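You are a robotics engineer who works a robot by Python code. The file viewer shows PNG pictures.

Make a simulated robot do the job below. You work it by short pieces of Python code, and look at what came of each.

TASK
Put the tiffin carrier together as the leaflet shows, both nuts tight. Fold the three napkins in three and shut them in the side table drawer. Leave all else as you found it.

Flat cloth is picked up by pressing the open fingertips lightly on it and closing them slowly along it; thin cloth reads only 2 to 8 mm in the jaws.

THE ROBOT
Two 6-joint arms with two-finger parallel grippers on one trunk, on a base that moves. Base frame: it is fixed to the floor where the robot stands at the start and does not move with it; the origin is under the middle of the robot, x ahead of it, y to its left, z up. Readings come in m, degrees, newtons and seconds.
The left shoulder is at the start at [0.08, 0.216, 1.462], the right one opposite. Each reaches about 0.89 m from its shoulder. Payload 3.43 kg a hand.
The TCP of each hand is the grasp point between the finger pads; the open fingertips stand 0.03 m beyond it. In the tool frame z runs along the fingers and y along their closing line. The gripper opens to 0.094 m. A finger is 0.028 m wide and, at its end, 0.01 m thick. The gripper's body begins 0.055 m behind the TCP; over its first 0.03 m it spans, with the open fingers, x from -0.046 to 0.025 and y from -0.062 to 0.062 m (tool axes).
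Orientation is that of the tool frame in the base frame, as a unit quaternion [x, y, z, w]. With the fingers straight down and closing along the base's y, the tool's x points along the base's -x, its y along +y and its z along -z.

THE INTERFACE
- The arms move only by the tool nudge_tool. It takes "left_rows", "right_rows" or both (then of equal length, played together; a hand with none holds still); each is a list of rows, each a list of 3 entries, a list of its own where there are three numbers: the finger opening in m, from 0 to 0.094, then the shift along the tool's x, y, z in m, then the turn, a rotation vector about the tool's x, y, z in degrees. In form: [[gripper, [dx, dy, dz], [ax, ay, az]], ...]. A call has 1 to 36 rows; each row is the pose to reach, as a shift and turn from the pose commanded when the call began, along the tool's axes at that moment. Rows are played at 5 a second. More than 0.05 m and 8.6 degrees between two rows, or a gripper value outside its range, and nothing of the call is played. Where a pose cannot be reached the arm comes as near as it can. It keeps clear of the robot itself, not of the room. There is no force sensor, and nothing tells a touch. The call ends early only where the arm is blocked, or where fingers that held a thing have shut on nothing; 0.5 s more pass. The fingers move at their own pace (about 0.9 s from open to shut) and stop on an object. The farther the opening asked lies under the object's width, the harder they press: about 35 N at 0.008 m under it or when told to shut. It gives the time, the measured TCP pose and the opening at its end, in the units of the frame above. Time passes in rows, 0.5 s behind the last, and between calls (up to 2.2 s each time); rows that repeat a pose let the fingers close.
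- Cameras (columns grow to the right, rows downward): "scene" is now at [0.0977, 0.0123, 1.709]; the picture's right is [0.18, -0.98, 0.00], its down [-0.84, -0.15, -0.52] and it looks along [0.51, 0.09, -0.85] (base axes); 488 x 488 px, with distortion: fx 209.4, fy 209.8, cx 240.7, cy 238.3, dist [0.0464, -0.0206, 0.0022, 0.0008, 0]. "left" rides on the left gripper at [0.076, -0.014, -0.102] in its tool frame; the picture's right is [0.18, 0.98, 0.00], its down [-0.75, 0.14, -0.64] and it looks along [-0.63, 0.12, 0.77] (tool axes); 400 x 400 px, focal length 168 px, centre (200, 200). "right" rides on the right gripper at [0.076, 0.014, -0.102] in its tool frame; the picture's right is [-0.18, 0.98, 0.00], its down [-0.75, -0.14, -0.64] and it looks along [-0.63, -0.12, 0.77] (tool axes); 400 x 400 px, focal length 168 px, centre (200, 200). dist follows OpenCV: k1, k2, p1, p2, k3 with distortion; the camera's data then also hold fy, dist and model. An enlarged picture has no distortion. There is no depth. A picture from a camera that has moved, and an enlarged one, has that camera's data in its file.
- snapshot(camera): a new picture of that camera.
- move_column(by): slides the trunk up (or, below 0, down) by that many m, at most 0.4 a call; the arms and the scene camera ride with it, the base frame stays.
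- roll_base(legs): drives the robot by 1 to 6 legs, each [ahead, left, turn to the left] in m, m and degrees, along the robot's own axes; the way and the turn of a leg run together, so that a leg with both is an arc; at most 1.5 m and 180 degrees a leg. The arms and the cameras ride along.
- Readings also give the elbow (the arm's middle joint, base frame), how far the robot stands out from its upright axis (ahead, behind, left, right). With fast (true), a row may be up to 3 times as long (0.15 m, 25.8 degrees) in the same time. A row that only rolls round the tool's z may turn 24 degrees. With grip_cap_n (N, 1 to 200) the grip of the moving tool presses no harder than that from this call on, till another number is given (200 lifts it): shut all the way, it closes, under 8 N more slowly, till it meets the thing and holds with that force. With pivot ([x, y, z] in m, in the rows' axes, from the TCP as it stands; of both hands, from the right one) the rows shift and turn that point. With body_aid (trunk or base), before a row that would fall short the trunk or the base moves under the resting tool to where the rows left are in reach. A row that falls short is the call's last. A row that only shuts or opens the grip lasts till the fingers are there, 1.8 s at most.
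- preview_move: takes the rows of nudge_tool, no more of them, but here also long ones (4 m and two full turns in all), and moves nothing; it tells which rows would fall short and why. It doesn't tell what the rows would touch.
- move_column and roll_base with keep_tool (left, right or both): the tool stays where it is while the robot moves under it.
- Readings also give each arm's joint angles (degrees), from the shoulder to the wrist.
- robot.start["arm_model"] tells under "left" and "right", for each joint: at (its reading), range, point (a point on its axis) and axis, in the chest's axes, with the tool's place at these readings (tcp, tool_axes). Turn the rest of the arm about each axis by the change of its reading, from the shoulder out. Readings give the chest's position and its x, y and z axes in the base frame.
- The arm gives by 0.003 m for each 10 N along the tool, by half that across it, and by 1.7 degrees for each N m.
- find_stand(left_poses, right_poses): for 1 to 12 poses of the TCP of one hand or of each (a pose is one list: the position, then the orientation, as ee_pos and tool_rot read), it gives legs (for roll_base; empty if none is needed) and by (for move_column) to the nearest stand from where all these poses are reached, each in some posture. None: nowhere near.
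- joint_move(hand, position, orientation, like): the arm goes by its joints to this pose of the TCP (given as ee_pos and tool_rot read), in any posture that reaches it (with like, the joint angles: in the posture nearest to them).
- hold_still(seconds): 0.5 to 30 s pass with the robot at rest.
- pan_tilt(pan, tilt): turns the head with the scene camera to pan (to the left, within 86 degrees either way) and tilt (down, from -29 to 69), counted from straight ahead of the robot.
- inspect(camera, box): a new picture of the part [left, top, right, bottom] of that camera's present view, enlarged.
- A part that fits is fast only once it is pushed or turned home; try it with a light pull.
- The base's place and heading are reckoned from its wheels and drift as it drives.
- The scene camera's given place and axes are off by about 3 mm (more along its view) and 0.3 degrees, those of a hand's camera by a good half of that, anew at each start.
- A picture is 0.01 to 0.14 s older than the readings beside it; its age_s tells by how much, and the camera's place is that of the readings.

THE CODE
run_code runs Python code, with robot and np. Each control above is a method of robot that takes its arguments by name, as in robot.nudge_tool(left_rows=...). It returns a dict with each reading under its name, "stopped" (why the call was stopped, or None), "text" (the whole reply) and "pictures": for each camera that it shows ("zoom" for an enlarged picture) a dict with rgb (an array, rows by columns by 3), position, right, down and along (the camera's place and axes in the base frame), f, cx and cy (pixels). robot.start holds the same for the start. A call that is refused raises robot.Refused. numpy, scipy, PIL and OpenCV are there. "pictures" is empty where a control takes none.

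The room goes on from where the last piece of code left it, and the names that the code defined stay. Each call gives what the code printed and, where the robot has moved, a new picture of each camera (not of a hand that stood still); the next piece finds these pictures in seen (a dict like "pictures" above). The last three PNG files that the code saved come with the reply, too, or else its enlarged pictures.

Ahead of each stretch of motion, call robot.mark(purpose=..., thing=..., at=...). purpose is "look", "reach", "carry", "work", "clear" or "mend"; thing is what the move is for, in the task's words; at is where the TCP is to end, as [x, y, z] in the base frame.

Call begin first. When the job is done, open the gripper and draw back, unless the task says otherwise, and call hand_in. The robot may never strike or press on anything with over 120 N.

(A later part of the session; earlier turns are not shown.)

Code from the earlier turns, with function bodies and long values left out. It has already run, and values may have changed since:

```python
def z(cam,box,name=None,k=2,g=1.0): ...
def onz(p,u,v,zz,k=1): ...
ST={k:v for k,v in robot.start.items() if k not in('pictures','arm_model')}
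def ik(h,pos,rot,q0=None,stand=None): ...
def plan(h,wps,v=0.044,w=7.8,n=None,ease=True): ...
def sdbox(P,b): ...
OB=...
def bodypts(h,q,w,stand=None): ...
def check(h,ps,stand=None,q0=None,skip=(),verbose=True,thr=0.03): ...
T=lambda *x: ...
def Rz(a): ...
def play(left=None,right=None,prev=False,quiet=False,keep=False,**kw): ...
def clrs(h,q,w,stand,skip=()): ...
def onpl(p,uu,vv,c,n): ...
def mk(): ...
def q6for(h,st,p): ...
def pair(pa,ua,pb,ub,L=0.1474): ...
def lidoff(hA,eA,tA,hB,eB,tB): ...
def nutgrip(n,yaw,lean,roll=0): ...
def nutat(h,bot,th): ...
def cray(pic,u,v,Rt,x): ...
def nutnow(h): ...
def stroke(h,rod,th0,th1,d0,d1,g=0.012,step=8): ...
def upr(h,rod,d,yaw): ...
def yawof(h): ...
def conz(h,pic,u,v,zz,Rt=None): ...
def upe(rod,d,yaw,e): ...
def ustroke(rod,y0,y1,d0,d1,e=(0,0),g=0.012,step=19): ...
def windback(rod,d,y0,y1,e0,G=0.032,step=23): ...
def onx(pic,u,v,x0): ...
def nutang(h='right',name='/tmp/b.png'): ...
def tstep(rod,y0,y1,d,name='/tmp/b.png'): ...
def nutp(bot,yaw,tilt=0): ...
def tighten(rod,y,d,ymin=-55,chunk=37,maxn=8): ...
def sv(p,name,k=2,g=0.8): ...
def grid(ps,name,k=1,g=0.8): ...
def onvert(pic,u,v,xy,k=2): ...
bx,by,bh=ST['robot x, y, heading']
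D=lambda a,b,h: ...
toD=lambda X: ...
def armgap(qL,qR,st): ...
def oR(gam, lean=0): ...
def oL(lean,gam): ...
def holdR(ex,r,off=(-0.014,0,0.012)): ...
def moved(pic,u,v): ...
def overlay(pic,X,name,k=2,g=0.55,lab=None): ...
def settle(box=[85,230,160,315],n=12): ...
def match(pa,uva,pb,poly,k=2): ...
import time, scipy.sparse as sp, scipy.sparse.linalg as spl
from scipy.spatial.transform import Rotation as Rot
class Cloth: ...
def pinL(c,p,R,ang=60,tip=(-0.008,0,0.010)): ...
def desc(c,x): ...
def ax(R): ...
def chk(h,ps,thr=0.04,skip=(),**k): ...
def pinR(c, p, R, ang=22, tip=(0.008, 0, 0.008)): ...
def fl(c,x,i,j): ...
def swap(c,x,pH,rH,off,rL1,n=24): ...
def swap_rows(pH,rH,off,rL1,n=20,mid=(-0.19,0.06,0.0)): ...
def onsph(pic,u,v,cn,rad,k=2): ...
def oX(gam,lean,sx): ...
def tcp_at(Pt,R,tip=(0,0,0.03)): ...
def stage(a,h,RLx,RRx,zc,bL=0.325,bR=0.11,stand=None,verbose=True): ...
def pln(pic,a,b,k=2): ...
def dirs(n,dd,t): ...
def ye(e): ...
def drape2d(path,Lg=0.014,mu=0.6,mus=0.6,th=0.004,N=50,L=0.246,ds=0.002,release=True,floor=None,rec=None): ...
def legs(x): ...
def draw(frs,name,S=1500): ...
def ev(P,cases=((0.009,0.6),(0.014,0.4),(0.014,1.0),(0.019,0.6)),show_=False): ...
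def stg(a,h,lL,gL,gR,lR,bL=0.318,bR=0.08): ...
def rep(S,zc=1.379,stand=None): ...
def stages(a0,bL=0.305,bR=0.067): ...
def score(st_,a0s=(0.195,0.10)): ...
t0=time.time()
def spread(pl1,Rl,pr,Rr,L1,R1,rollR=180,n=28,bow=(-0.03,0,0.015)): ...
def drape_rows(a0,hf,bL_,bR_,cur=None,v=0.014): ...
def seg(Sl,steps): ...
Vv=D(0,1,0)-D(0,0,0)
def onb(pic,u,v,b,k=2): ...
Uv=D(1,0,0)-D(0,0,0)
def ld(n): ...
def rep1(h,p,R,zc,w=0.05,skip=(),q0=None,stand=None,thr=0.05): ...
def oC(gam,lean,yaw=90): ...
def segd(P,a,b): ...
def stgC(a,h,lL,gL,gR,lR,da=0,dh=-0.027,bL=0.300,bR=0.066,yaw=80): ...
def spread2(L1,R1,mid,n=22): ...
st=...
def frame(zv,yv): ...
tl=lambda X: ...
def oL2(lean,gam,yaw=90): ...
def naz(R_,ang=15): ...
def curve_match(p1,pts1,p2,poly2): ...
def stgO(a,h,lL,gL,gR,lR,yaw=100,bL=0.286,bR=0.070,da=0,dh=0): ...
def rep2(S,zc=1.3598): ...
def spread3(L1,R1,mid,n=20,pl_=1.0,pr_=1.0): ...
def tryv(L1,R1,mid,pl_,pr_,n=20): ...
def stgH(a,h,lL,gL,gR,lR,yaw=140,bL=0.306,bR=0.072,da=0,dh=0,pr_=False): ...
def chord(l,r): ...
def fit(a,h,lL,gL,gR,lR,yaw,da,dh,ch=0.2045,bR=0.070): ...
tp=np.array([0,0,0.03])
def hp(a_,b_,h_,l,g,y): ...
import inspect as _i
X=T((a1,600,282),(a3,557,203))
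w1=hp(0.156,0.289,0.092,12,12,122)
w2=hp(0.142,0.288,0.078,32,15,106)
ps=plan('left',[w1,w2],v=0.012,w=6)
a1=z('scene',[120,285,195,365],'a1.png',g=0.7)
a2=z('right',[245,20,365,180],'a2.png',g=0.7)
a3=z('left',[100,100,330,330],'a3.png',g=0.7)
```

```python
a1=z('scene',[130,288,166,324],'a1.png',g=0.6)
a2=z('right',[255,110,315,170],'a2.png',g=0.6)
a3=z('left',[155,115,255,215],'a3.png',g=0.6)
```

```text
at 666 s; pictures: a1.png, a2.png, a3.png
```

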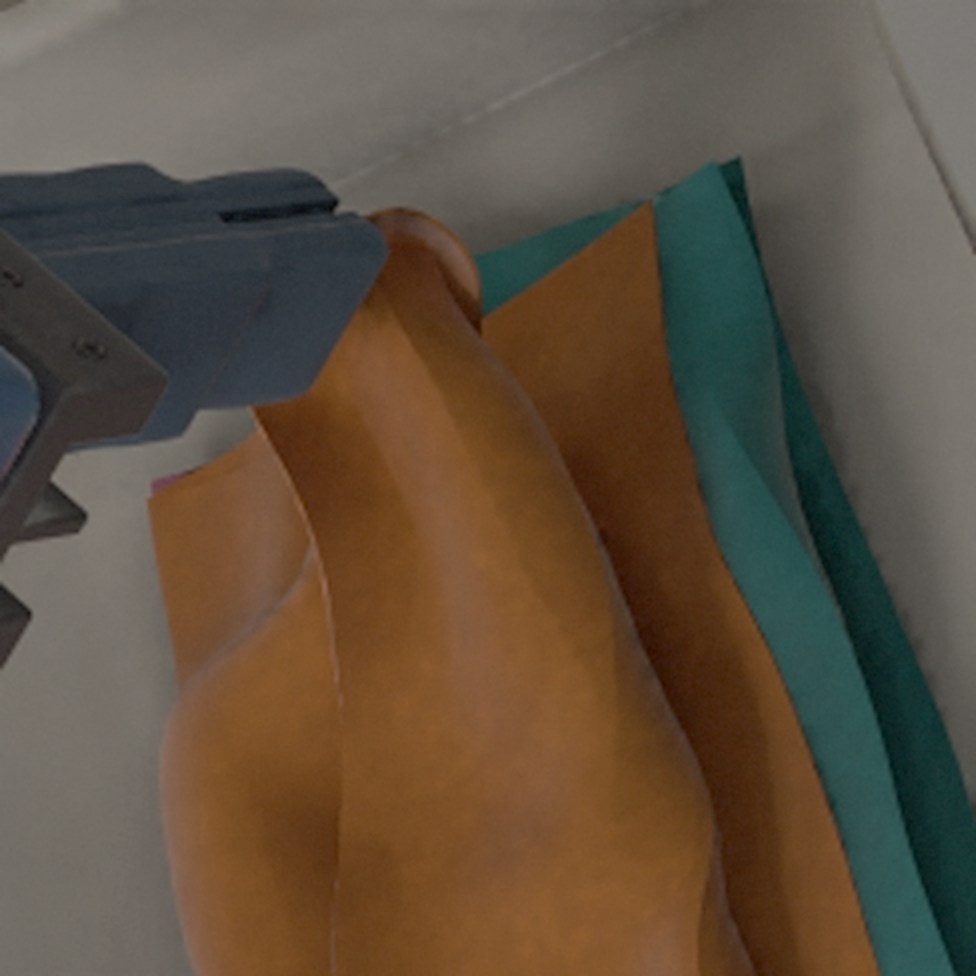

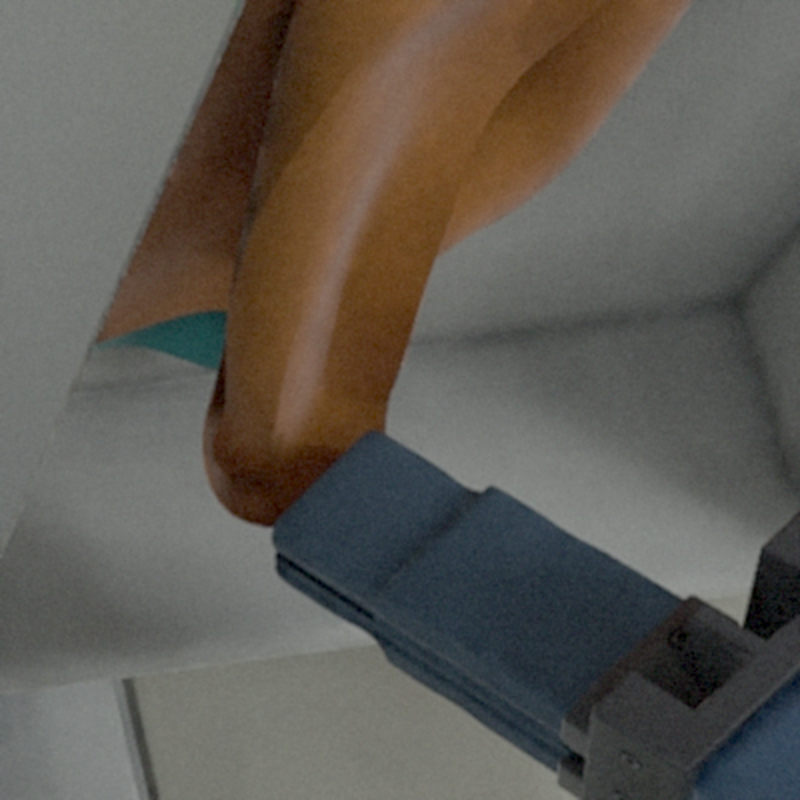

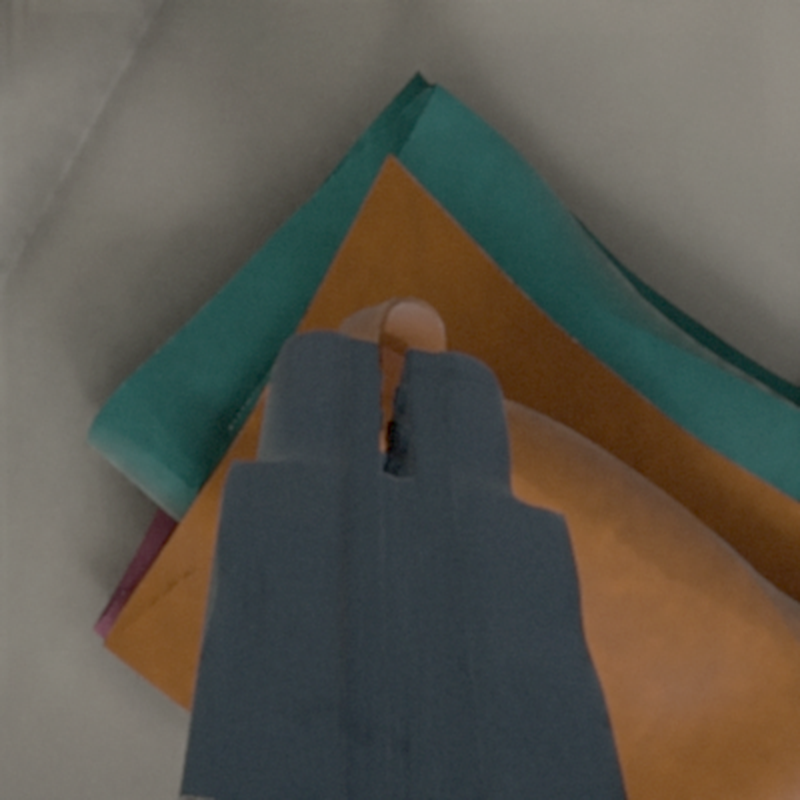

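```python
w1=hp(0.155,0.276,0.105,14,8,120); w2=hp(0.168,0.268,0.124,0,0,132)
ps=plan('left',[w1,w2],v=0.012,w=6)
check('left',ps)
robot.mark(purpose='mend',thing='orange napkin',at=list(w2[0]))
r=play(left=ps)
a1=z('scene',[120,280,195,365],'a1.png',g=0.7)
a2=z('right',[245,20,365,190],'a2.png',g=0.7)
a3=z('left',[130,90,290,250],'a3.png',g=0.7)
```

```text
left 9 rows, ik err 0.0 q end [-12.  40.   0.  47.   0. -88. 147.] min [-12.  29.   0.  47.   0. -88. 105.] max [  2.  40.   0.  58.  30. -68. 147.] step 8.0
   near: {}
left 9 rows; off mm [0.1 0.  0.6] deg [-0.21 -0.09  0.01] w 0.0016
at 668 s; pictures: scene, left, a1.png, a2.png, a3.png
```

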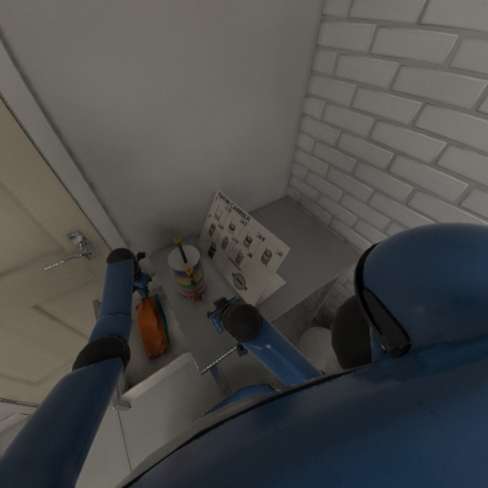

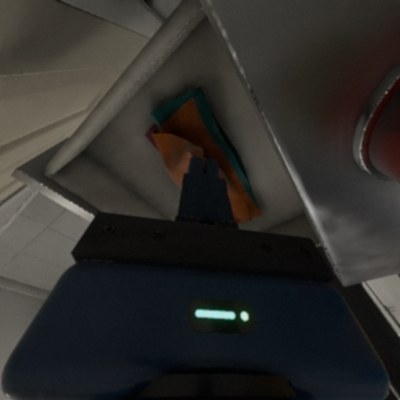

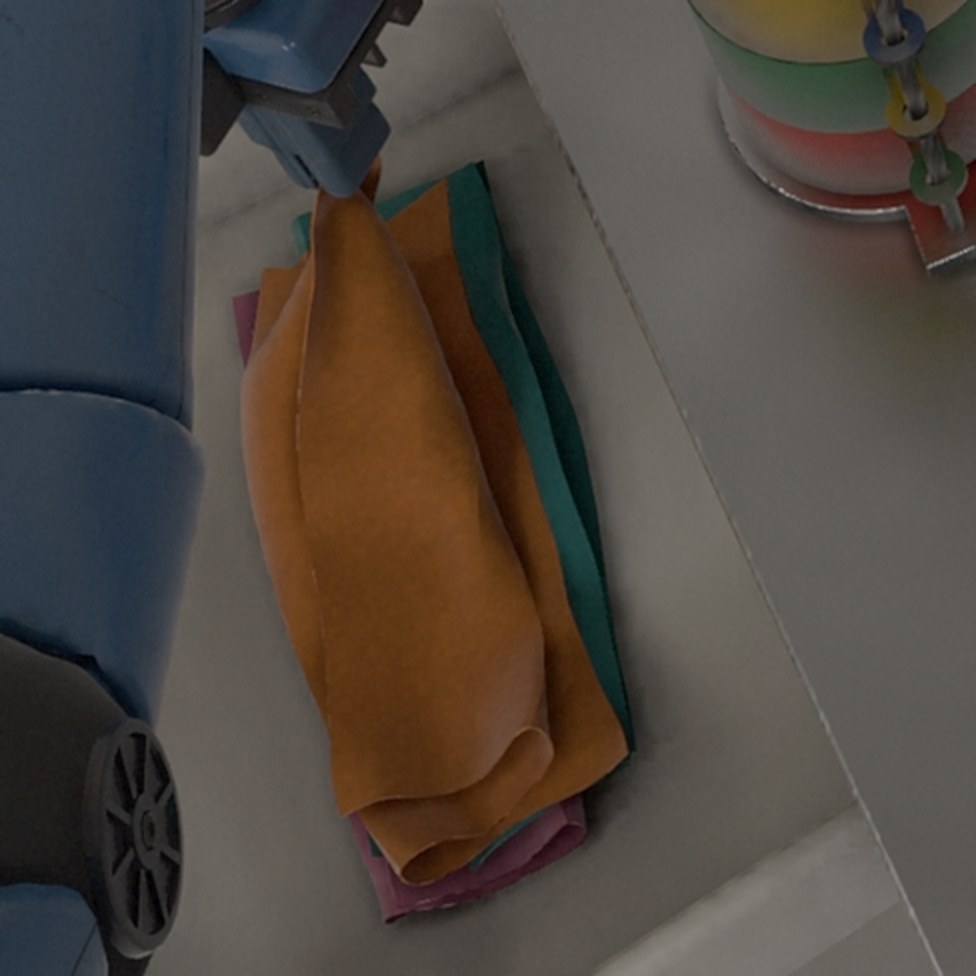

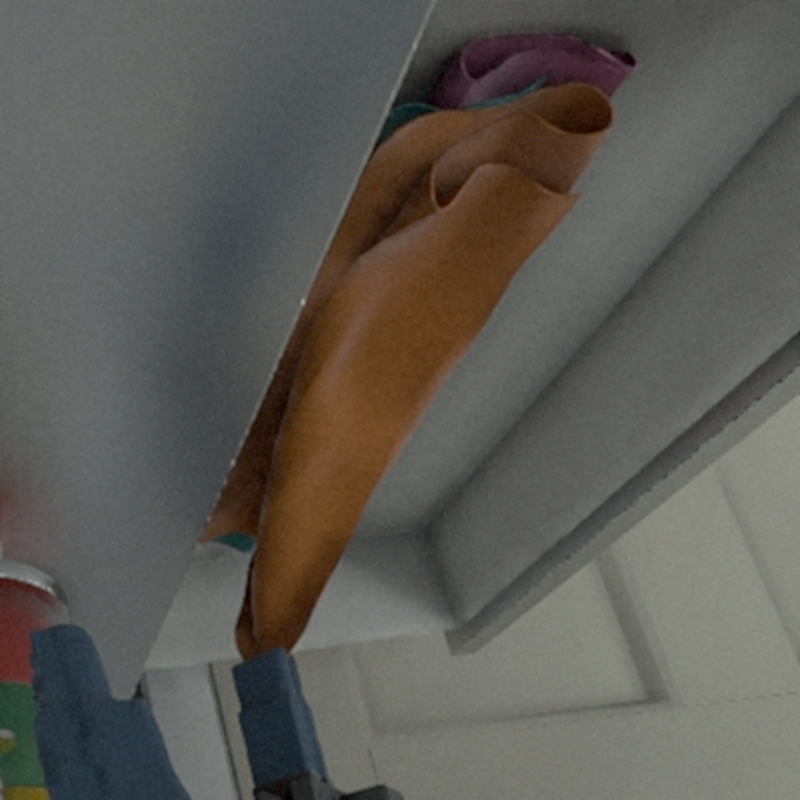

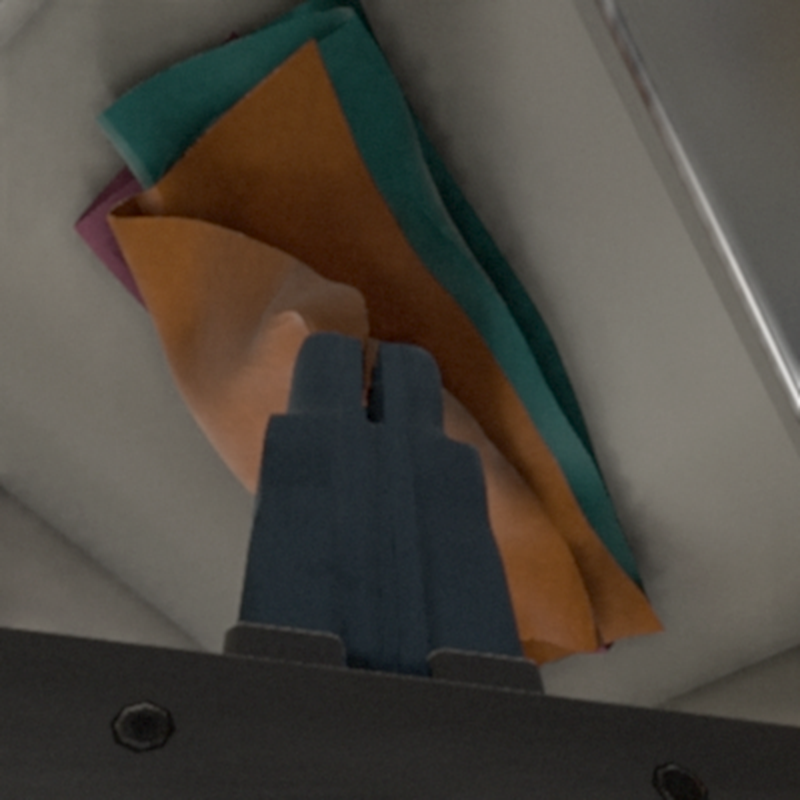

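```python
a1=z('scene',[130,286,168,324],'a1.png',g=0.6)
a2=z('right',[255,115,320,180],'a2.png',g=0.6)
a3=z('left',[140,95,230,185],'a3.png',g=0.6)
```

```text
at 668 s; pictures: a1.png, a2.png, a3.png
```

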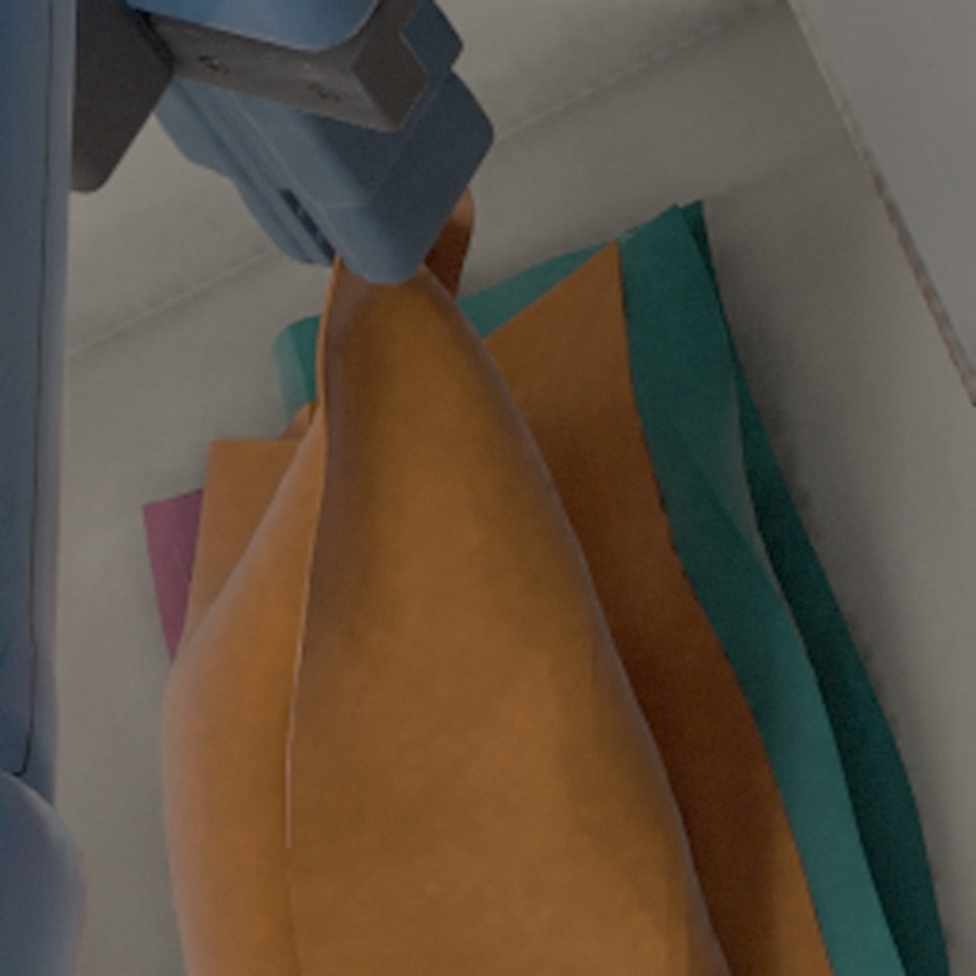

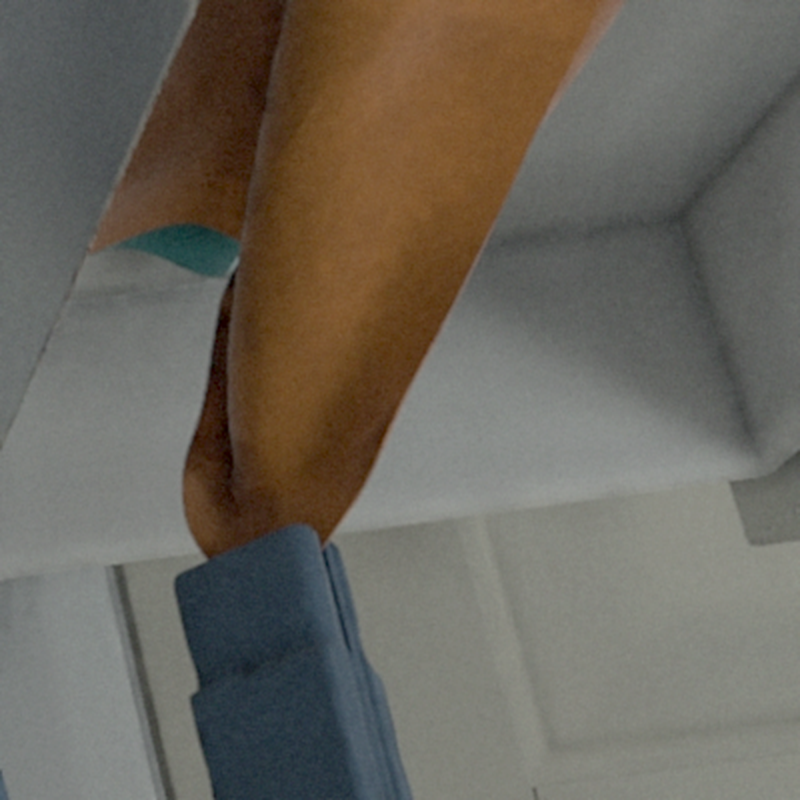

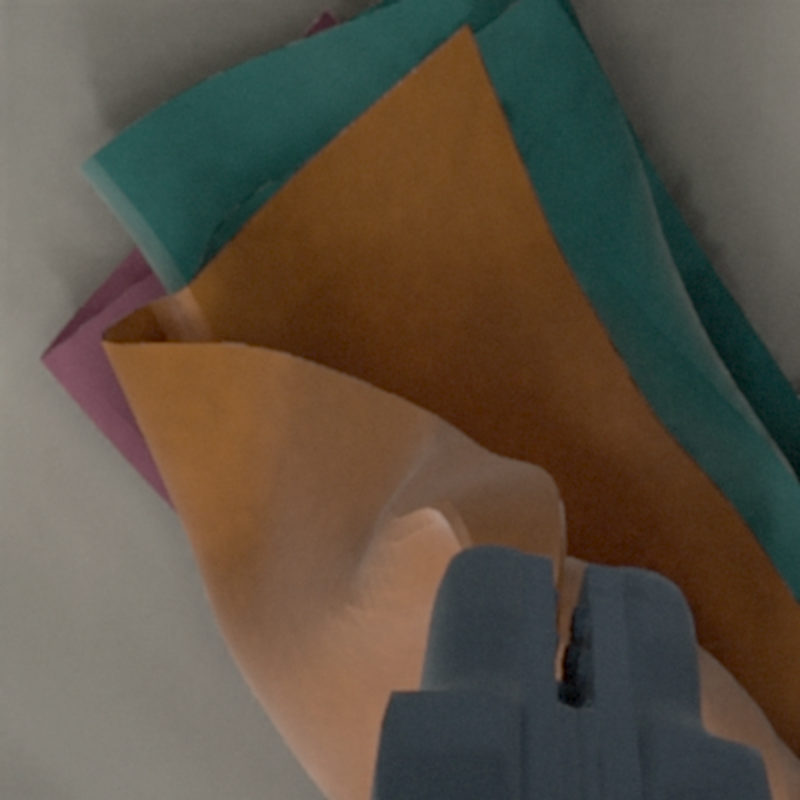

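```python
for nm,obs in (('F1',[(a1,212,441),(a3,105,345)]),('apex',[(a1,470,200),(a2,185,480),(a3,545,470)]),('K1',[(a1,617,241),(a3,468,26)]),('pinkF',[(a1,143,505),(a3,42,357)]),('bump',[(a1,300,408),(a3,183,290)])):
    X,e=T(*obs); print(nm,toD(X),np.round(e,4))
```

```text
F1 [0.12   0.3079 0.0323] [0.0003 0.0003]
apex [0.1778 0.2782 0.1006] [0.0025 0.0021 0.0019]
K1 [0.1889 0.307  0.0312] [0.0015 0.0015]
pinkF [0.1048 0.3114 0.019 ] [0.0001 0.0001]
bump [0.1342 0.3063 0.0312] [0.0002 0.0002]
at 668 s; pictures: none, as the robot has not moved
```

```python
b1=z('scene',[138,330,178,370],'a1.png',g=0.6)
b2=z('right',[290,20,350,80],'a2.png',g=0.6)
```

```text
at 668 s; pictures: a1.png, a2.png
```

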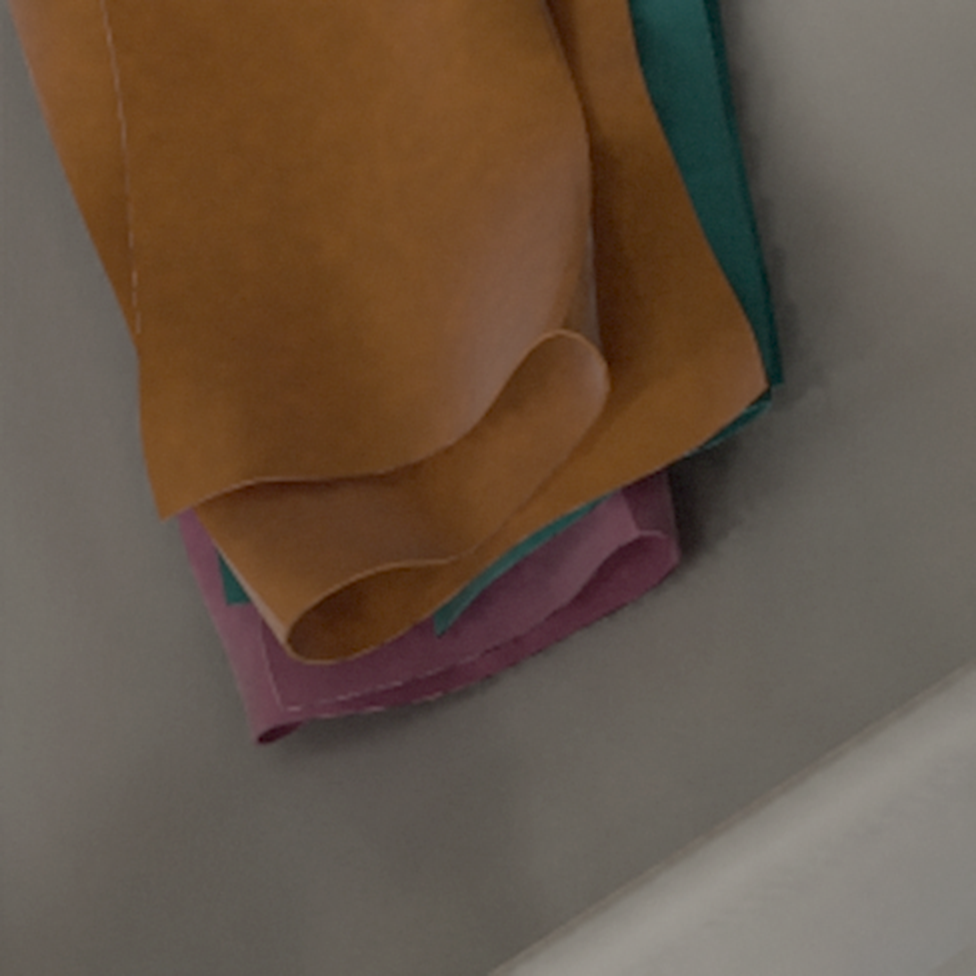

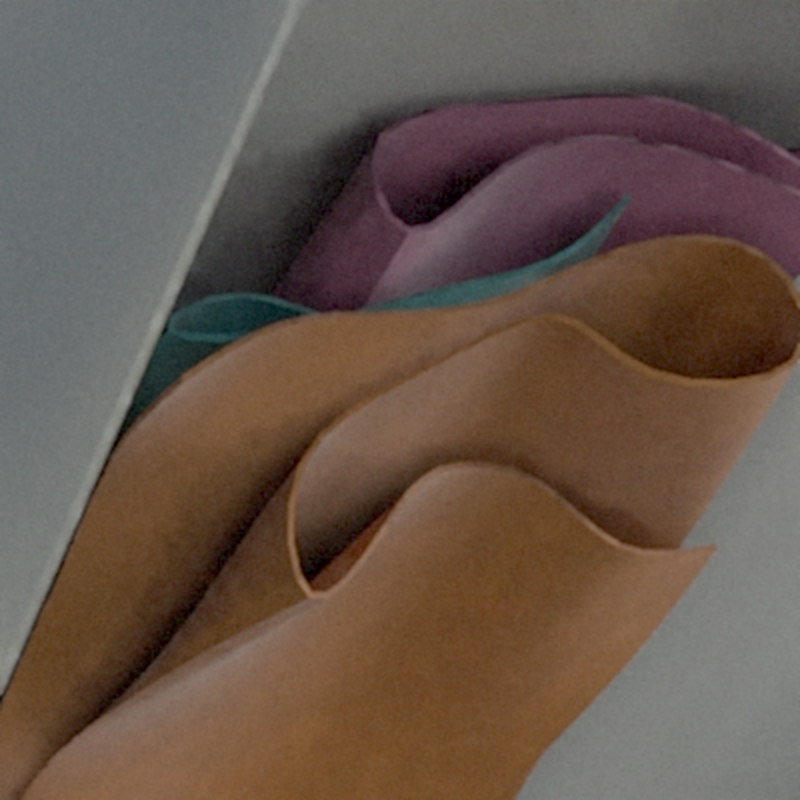

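```python
for nm,obs in (('K3',[(b1,163,519),(b2,714,547)]),('f2top',[(b1,560,331),(b2,316,595)]),('f2out',[(b1,606,375),(b2,295,490)]),('f1',[(b1,289,640),(b2,805,320)]),('mid',[(b1,455,559),(b2,548,317)]),('dip',[(b1,410,467),(b2,470,464)]),('tealK',[(b1,436,634),(b2,628,198)])):
    X,e=T(*obs); print(nm,toD(X),np.round(e,4))
print('K2',toD(onz(b1,767,388,0.73,2)))
```

```text
K3 [0.0868 0.1024 0.0269] [0.0002 0.0002]
f2top [0.15   0.0891 0.0397] [0.0004 0.0004]
f2out [0.1524 0.0836 0.0286] [0.0003 0.0003]
f1 [0.0983 0.073  0.0295] [0.0008 0.0008]
mid [0.1217 0.0762 0.0163] [0.0002 0.0002]
dip [0.1201 0.0937 0.0156] [0.0004 0.0004]
tealK [0.1141 0.07   0.0083] [0.0003 0.0003]
K2 [0.1735 0.0673 0.03  ]
at 668 s; pictures: none, as the robot has not moved
```

```python
w1=hp(0.181,0.274,0.112,0,3,132); w2=hp(0.184,0.279,0.094,3,7,132)
ps=plan('left',[w1,w2],v=0.010,w=6)
check('left',ps)
robot.mark(purpose='work',thing='orange napkin',at=list(w2[0]))
r=play(left=ps)
a1=z('scene',[120,280,195,365],'a1.png',g=0.7)
a2=z('right',[240,20,365,190],'a2.png',g=0.7)
a3=z('left',[130,90,260,220],'a3.png',g=0.7)
```

```text
left 6 rows, ik err 0.0 q end [-13.  38.   0.  47.   1. -77. 148.] min [-13.  38.   0.  45.  -1. -87. 148.] max [-12.  41.   0.  47.   1. -77. 149.] step 3.0
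   near: {}
left 6 rows; off mm [-0.1  0.3 -0.5] deg [ 0.17  0.15 -0.06] w 0.0016
at 670 s; pictures: scene, left, a1.png, a2.png, a3.png
```

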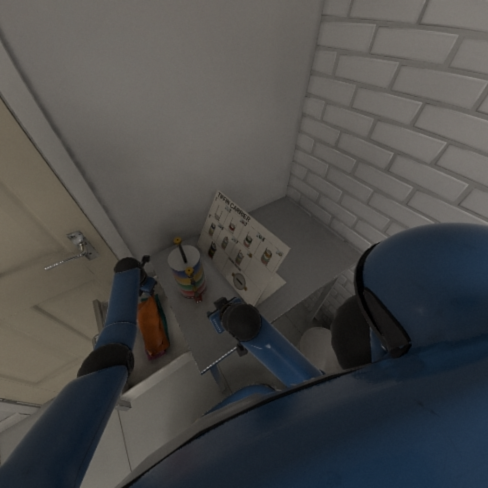

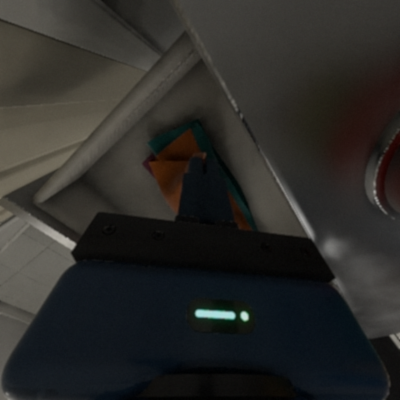

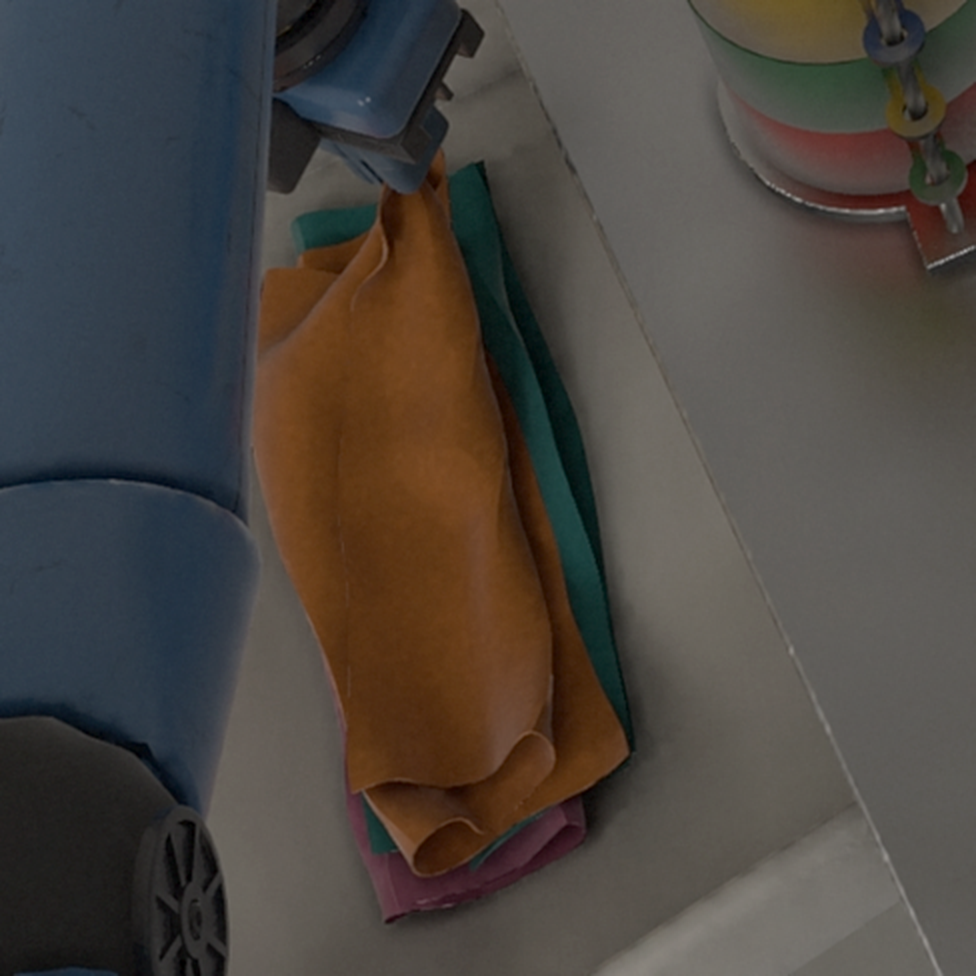

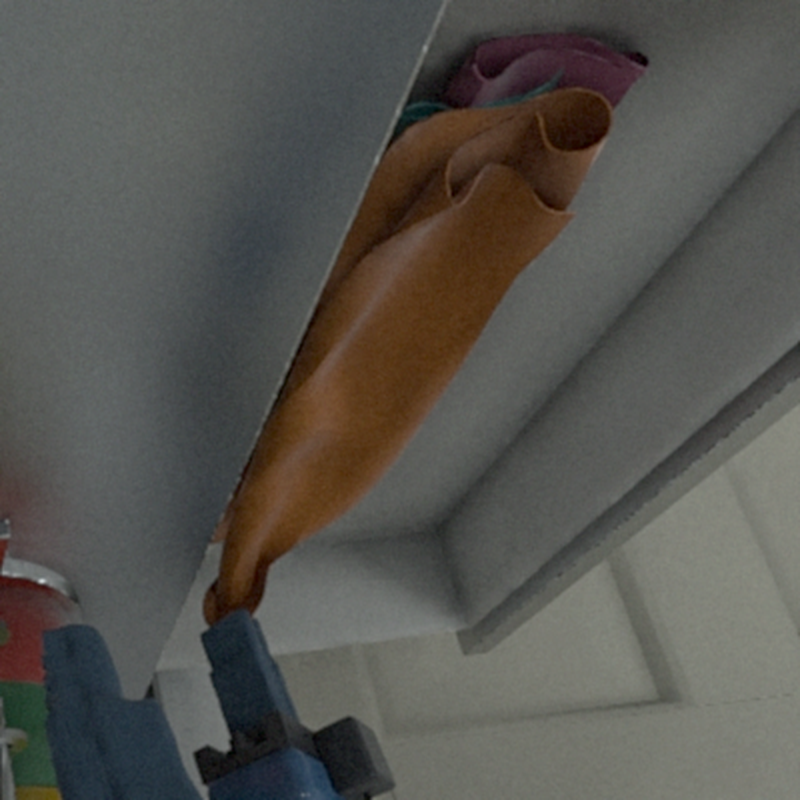

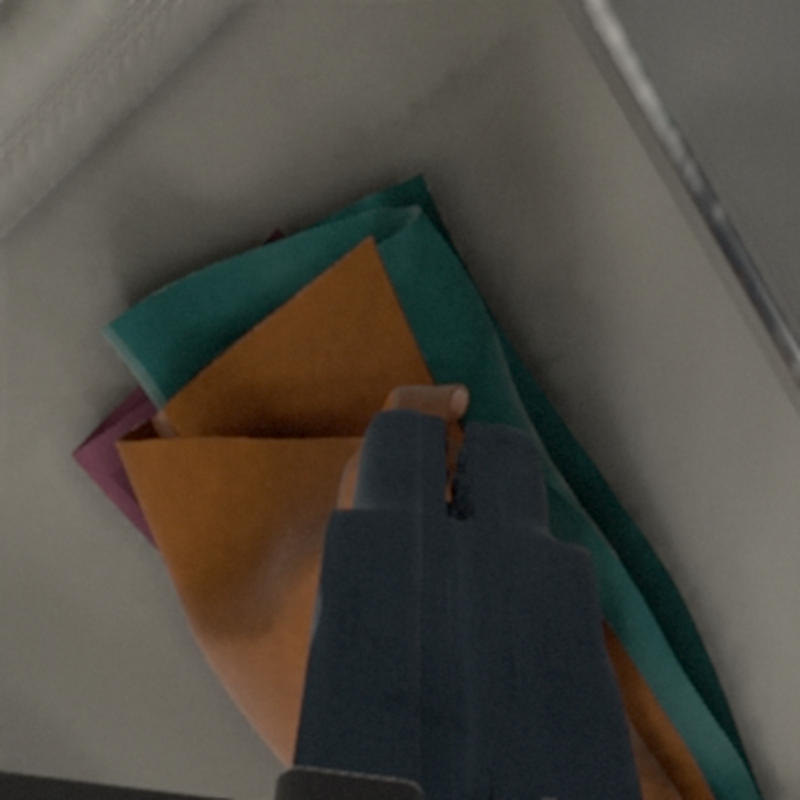

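```python
for k in ['a0','hf','c']: print(k,globals().get(k) if k!='c' else type(globals().get(k)))
def hr(a_,b_,h_,gam,lean,head=0,g=0.0,roll=0):
    R_=Rot.from_euler('z',head,degrees=True)*oR(gam,lean)*Rot.from_euler('z',roll,degrees=True); return (D(a_,b_,h_)-R_.apply(tp),R_,g)
print('present')
for (l,r) in [(hp(0.13,0.22,0.50,10,30,165),hr(0.13,0.06,0.29,80,0)),(hp(0.13,0.22,0.50,10,30,165),hr(0.13,0.17,0.28,80,0)),(hp(0.15,0.25,0.50,20,30,170),hr(0.15,0.19,0.28,85,0,10)),(hp(0.15,0.25,0.50,20,30,170),hr(0.15,0.19,0.28,85,0,-20))]:
    rep2([(l,r)])
print('drape')
for a_,h_,lL,gL,yL,gR,lR in [(0.17,0.285,25,0,165,15,-10),(0.10,0.20,28,3,170,15,-14),(0.19,0.117,25,8,165,12,0),(0.158,0.083,28,10,170,12,0),(0.11,0.055,28,13,170,12,5)]:
    rep2([(hp(a_,0.295,h_,lL,gL,yL),hr(a_,0.073,h_,gR,lR))])
```

```text
a0 0.195
hf 0.011
c <class 'tuple'>
present
L [  -9.   33.    0.  124.   -1. -115.  172.] 0.056 R [-69.  -1.   0. 104. -74. -69.  72.] 0.0 gap -0.023 {} {}
L [  -9.   33.    0.  124.   -1. -115.  172.] 0.056 R [-54.   8.   0.  91. -70. -54.  71.] 0.0 gap -0.015 {} {}
L [  -6.   38.    0.  116.    8. -115.  172.] 0.08 R [-46.   3.   0.  94. -71. -34.  70.] 0.0 gap 0.064 {} {}
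L [  -6.   38.    0.  116.    8. -115.  172.] 0.08 R [-56.  19.   0.  72. -84. -73.  87.] 0.0 gap -0.004 {} {}
drape
L [  -1.   46.    0.   62.   27. -105.  172.] 0.02 R [ -39.   17.    0.  114.   -1. -114.   36.] 0.0 gap 0.049 {} {}
L [  6.  39.   0.  59.  28. -95. 172.] 0.0 R [-45.  16.   0.  99.   0. -94.  43.] 0.0 gap 0.043 {'hand-lever': -0.018} {}
L [ -5.  37.   0.  49.  24. -74. 170.] 0.0 R [-40.  11.   0.  91.  -7. -93.  36.] 0.0 gap 0.037 {} {}
L [ -0.  36.   0.  42.  29. -68. 167.] 0.0 R [-43.  14.   0.  81.  -8. -86.  40.] 0.0 gap 0.031 {} {}
L [  5.  36.   0.  37.  31. -62. 160.] 0.0 R [-50.  23.   0.  63. -12. -82.  47.] 0.0 gap -0.002 {'hand-dfront': 0.025} {}
at 670 s; pictures: none, as the robot has not moved
```

```python
from scipy.optimize import minimize
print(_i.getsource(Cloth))
def evalst(l,r,zc=1.3598,wl=0.0,wr=0.0):
    st_=(bx,by,bh,zc)
    ql,el=ik('left',l[0],l[1],q0=[0,35,0,60,25,-85,150],stand=st_); qr,er=ik('right',r[0],r[1],q0=[-40,15,0,95,-5,-85,40],stand=st_)
    cl=1.;who=''
    for h,q,w in (('left',ql,wl),('right',qr,wr)):
        for part,P in bodypts(h,q,w,st_).items():
            for n,b in OB.items():
                d=(sdbox(P[:,:3],b)-P[:,3]).min()
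                if d<cl: cl=d;who=h[0]+part+'-'+n
    return ql,el,qr,er,armgap(ql,qr,st_),round(float(cl),3),who
import itertools,time
t0=time.time()
for zc in (1.3598,):
  for a_,h_ in [(0.18,0.275),(0.11,0.195),(0.195,0.11),(0.118,0.05)]:
    print('stage',a_,h_)
    for lL,gL,yL,gR,lR in [(20,10,150,15,-10),(25,12,150,12,-14),(15,8,150,15,-20),(25,14,160,10,-5),(25,14,155,15,-5)]:
        ql,el,qr,er,g,cl,who=evalst(hp(a_,0.295,h_,lL,gL,yL),hr(a_,0.073,h_,gR,lR),zc)
        print('  ',(lL,gL,yL,gR,lR),ql.round()[[3,5,6]],round(el,3),qr.round()[[3,5,6]],round(er,3),'gap',g,cl,who)
print(time.time()-t0)
```

```text
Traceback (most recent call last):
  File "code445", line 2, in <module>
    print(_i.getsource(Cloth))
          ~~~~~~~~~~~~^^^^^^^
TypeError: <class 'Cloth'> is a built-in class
at 670 s; pictures: none, as the robot has not moved
```

```python
def evalst(l,r,zc=1.3598,wl=0.0,wr=0.0):
    st_=(bx,by,bh,zc)
    ql,el=ik('left',l[0],l[1],q0=[0,35,0,60,25,-85,150],stand=st_); qr,er=ik('right',r[0],r[1],q0=[-40,15,0,95,-5,-85,40],stand=st_)
    cl=1.;who=''
    for h,q,w in (('left',ql,wl),('right',qr,wr)):
        for part,P in bodypts(h,q,w,st_).items():
            for n,b in OB.items():
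                d=(sdbox(P[:,:3],b)-P[:,3]).min()
                if d<cl: cl=d;who=h[0]+part+'-'+n
    return ql,el,qr,er,armgap(ql,qr,st_),round(float(cl),3),who
import itertools,time
t0=time.time()
for zc in (1.3598,):
  for a_,h_ in [(0.18,0.275),(0.11,0.195),(0.195,0.11),(0.118,0.05)]:
    print('stage',a_,h_)
    for lL,gL,yL,gR,lR in [(20,10,150,15,-10),(25,12,150,12,-14),(15,8,150,15,-20),(25,14,160,10,-5),(25,14,155,15,-5)]:
        ql,el,qr,er,g,cl,who=evalst(hp(a_,0.295,h_,lL,gL,yL),hr(a_,0.073,h_,gR,lR),zc)
        print('  ',(lL,gL,yL,gR,lR),ql.round()[[3,5,6]],round(el,3),qr.round()[[3,5,6]],round(er,3),'gap',g,cl,who)
print(time.time()-t0)
```

```text
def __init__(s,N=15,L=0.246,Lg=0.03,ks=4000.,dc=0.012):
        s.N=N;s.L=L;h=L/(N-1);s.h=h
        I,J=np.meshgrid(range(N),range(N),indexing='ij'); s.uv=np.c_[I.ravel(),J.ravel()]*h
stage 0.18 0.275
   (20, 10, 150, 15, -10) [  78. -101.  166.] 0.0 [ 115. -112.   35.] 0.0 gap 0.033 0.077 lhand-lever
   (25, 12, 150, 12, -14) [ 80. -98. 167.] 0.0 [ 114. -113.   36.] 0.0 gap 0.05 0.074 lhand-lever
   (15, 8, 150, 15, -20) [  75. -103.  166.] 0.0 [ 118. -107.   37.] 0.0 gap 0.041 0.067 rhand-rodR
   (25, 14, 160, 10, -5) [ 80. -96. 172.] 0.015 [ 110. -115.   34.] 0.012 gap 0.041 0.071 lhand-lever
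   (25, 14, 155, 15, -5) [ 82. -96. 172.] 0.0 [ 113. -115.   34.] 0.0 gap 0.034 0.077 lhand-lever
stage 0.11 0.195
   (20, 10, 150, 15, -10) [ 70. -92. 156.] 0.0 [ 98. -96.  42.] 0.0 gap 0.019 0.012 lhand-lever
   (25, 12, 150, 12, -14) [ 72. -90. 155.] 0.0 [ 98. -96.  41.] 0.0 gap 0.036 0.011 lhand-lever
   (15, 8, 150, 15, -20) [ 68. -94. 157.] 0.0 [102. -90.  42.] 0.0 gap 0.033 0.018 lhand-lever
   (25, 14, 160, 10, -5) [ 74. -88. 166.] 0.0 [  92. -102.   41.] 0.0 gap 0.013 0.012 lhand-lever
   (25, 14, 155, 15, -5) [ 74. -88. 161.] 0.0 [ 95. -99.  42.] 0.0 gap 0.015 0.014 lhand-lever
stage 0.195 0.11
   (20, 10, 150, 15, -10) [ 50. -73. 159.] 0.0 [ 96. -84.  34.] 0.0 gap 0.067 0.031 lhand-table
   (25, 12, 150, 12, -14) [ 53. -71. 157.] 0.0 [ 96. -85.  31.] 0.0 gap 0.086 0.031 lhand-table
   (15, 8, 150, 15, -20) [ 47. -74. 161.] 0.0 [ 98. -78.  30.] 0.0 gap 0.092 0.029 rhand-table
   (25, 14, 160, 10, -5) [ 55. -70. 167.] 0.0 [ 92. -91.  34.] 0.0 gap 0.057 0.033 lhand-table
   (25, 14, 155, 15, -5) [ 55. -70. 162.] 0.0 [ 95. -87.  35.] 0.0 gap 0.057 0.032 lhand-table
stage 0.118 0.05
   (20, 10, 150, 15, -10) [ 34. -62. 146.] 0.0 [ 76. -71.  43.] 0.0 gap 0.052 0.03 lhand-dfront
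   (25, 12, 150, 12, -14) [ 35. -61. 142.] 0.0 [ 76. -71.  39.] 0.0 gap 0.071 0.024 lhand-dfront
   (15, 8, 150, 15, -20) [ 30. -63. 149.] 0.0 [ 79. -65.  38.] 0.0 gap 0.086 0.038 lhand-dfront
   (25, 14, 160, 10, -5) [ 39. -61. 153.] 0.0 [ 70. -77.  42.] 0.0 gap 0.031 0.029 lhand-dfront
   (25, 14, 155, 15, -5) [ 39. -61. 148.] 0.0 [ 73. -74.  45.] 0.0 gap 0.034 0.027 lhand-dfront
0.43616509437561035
at 670 s; pictures: none, as the robot has not moved
```

```python
for L_ in [(0.15,0.26,0.46,20,45,150),(0.15,0.26,0.46,25,45,160),(0.16,0.27,0.47,30,45,160),(0.16,0.27,0.47,20,52,160)]:
    l=hp(*L_); print(L_,'x',(np.c_[Uv,Vv,[0,0,1]].T@l[1].as_matrix()).round(2).T.tolist())
    for R_ in [(0.14,0.20,0.245,80,0,0),(0.14,0.20,0.245,80,0,25),(0.14,0.20,0.245,80,0,-15),(0.14,0.20,0.245,95,0,10)]:
        ql,el,qr,er,g,cl,who=evalst(l,hr(*R_),wr=0.04)
        print('  ',R_[3:],ql.round(),round(el,3),qr.round(),round(er,3),'gap',g,cl,who)
```

```text
(0.15, 0.26, 0.46, 20, 45, 150) x [[0.26, 0.61, 0.75], [0.93, -0.35, -0.04], [0.24, 0.71, -0.66]]
   (80, 0, 0) [  -8.   28.    0.  122.    6. -102.  172.] 0.005 [-50.  10.   0.  83. -74. -48.  78.] 0.0 gap 0.023 0.101 rhand-dnear
   (80, 0, 25) [  -8.   28.    0.  122.    6. -102.  172.] 0.005 [-37.   2.   0.  92. -32. -17.  32.] 0.0 gap 0.11 0.058 rhand-table
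   (80, 0, -15) [  -8.   28.    0.  122.    6. -102.  172.] 0.005 [-55.  19.   0.  70. -80. -66.  87.] 0.0 gap -0.002 0.104 rhand-dfront
   (95, 0, 10) [  -8.   28.    0.  122.    6. -102.  172.] 0.005 [ -46.    7.    0.   75. -111.  -35.  111.] 0.0 gap 0.09 0.07 rhand-table
(0.15, 0.26, 0.46, 25, 45, 160) x [[0.03, 0.66, 0.75], [0.95, -0.24, 0.18], [0.3, 0.71, -0.64]]
   (80, 0, 0) [ -3.  26.   0. 122.  15. -98. 172.] 0.049 [-50.  10.   0.  83. -74. -48.  78.] 0.0 gap 0.036 0.101 rhand-dnear
   (80, 0, 25) [ -3.  26.   0. 122.  15. -98. 172.] 0.049 [-37.   2.   0.  92. -32. -17.  32.] 0.0 gap 0.124 0.058 rhand-table
   (80, 0, -15) [ -3.  26.   0. 122.  15. -98. 172.] 0.049 [-55.  19.   0.  70. -80. -66.  87.] 0.0 gap 0.005 0.104 rhand-dfront
   (95, 0, 10) [ -3.  26.   0. 122.  15. -98. 172.] 0.049 [ -46.    7.    0.   75. -111.  -35.  111.] 0.0 gap 0.1 0.07 rhand-table
(0.16, 0.27, 0.47, 30, 45, 160) x [[-0.04, 0.66, 0.75], [0.93, -0.24, 0.26], [0.35, 0.71, -0.61]]
   (80, 0, 0) [ -2.  27.   0. 119.  21. -94. 172.] 0.06 [-50.  10.   0.  83. -74. -48.  78.] 0.0 gap 0.039 0.101 rhand-dnear
   (80, 0, 25) [ -2.  27.   0. 119.  21. -94. 172.] 0.06 [-37.   2.   0.  92. -32. -17.  32.] 0.0 gap 0.124 0.058 rhand-table
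   (80, 0, -15) [ -2.  27.   0. 119.  21. -94. 172.] 0.06 [-55.  19.   0.  70. -80. -66.  87.] 0.0 gap 0.006 0.104 rhand-dfront
   (95, 0, 10) [ -2.  27.   0. 119.  21. -94. 172.] 0.06 [ -46.    7.    0.   75. -111.  -35.  111.] 0.0 gap 0.104 0.07 rhand-table
(0.16, 0.27, 0.47, 20, 52, 160) x [[0.07, 0.58, 0.81], [0.98, -0.21, 0.07], [0.21, 0.79, -0.58]]
   (80, 0, 0) [ -8.  26.   0. 123.   5. -94. 172.] 0.041 [-50.  10.   0.  83. -74. -48.  78.] 0.0 gap 0.026 0.101 rhand-dnear
   (80, 0, 25) [ -8.  26.   0. 123.   5. -94. 172.] 0.041 [-37.   2.   0.  92. -32. -17.  32.] 0.0 gap 0.113 0.058 rhand-table
   (80, 0, -15) [ -8.  26.   0. 123.   5. -94. 172.] 0.041 [-55.  19.   0.  70. -80. -66.  87.] 0.0 gap 0.002 0.104 rhand-dfront
   (95, 0, 10) [ -8.  26.   0. 123.   5. -94. 172.] 0.041 [ -46.    7.    0.   75. -111.  -35.  111.] 0.0 gap 0.09 0.07 rhand-table
at 670 s; pictures: none, as the robot has not moved
```

```python
wps=[hp(0.165,0.245,0.16,8,14,136),hp(0.15,0.215,0.26,13,26,140),hp(0.148,0.225,0.37,17,38,143),hp(0.15,0.255,0.46,20,45,145)]
ps=plan('left',wps,v=0.026,w=6)
Q,e,_=check('left',ps); print(min(armgap(q,np.array(ST['right_joint angles']),st) for q in Q))
robot.mark(purpose='mend',thing='orange napkin',at=list(wps[-1][0]))
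r=play(left=ps)
a1=z('scene',[80,210,220,370],'a1.png',g=0.7)
a2=z('right',[200,20,400,300],'a2.png',g=0.7)
```

```text
left 17 rows, ik err 0.0 q end [  -8.   28.    0.  123.    5. -103.  169.] min [ -12.   15.    0.   55.    1. -103.  149.] max [ -8.  34.   0. 124.   6. -80. 169.] step 12.0
   near: {}
0.165
left 17 rows; off mm [-0.9  0.9  0.3] deg [-0.2  -0.2  -0.11] w 0.0016
at 674 s; pictures: scene, left, a1.png, a2.png
```

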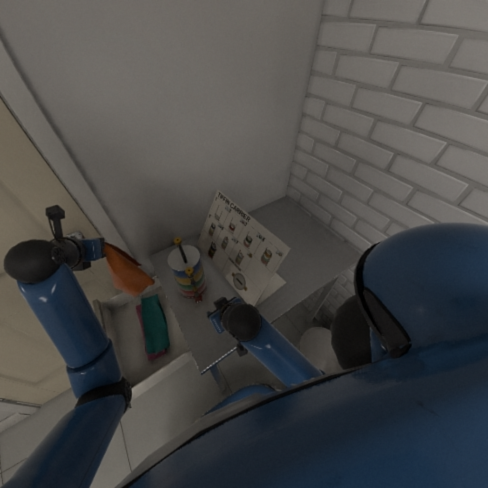

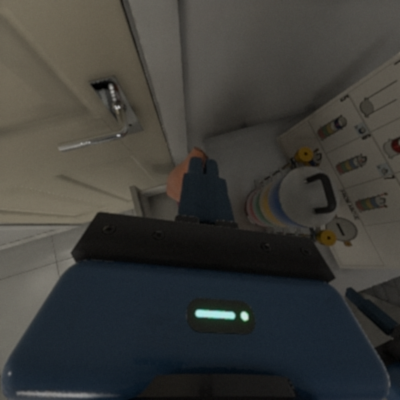

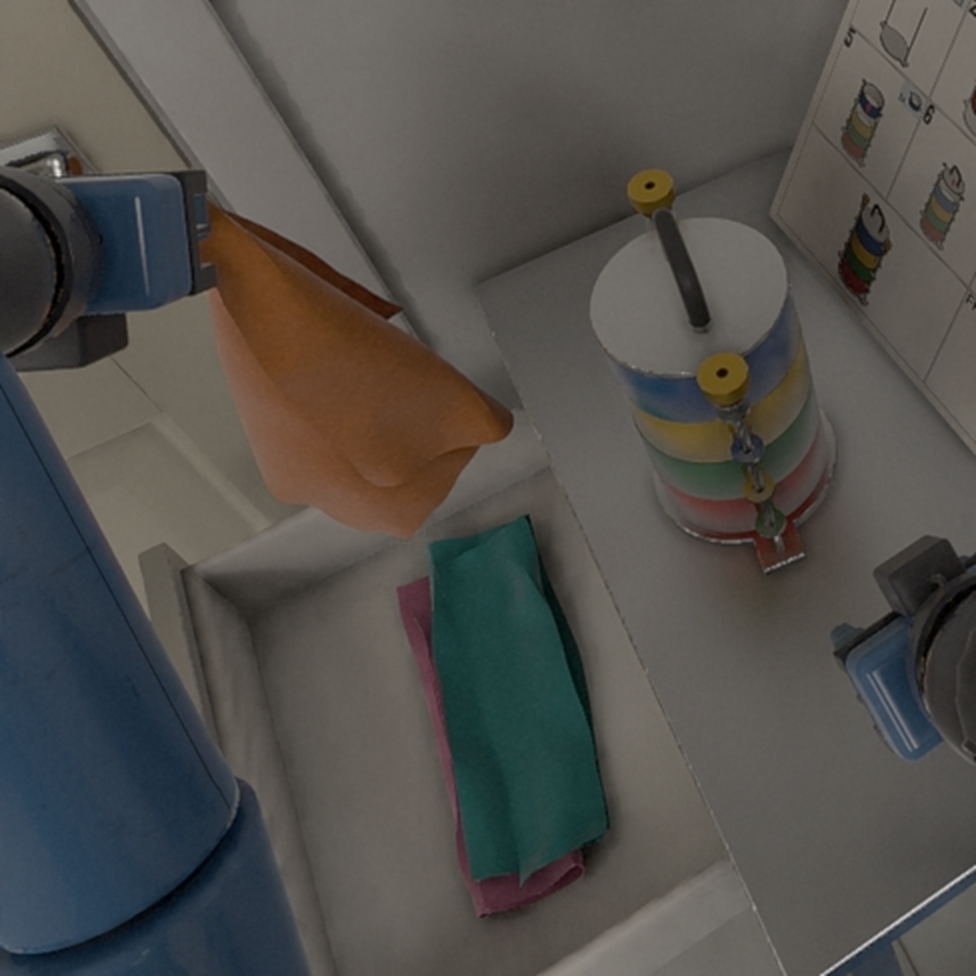

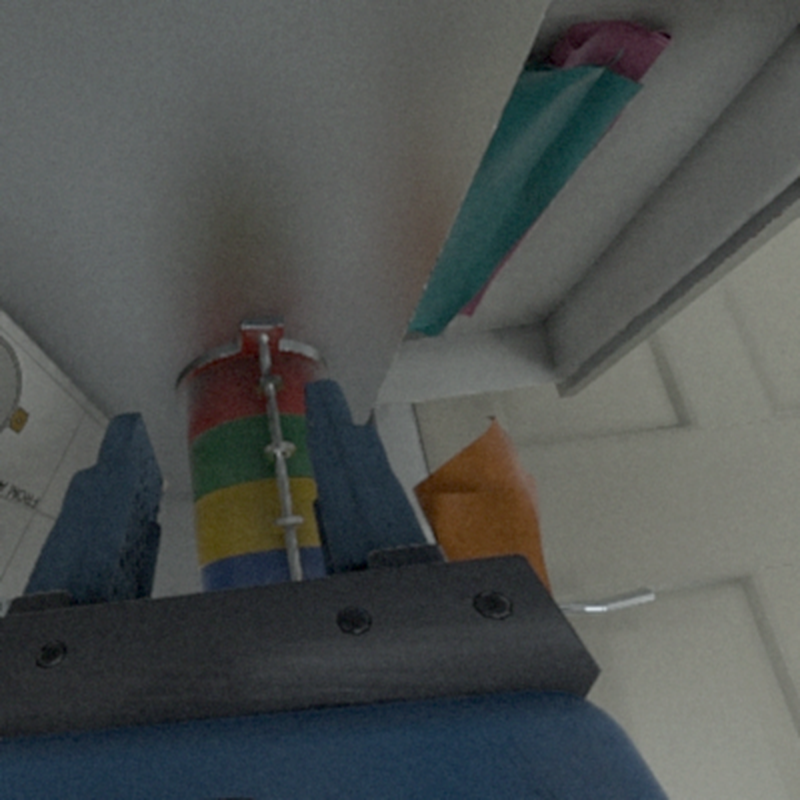

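```python
a1=z('scene',[95,232,165,302],'a1.png',g=0.6)
a3=z('left',[150,135,250,235],'a3.png',g=0.6)
a2=z('right',[280,150,370,240],'a2.png',g=0.6)
```

```text
at 677 s; pictures: a1.png, a3.png, a2.png
```

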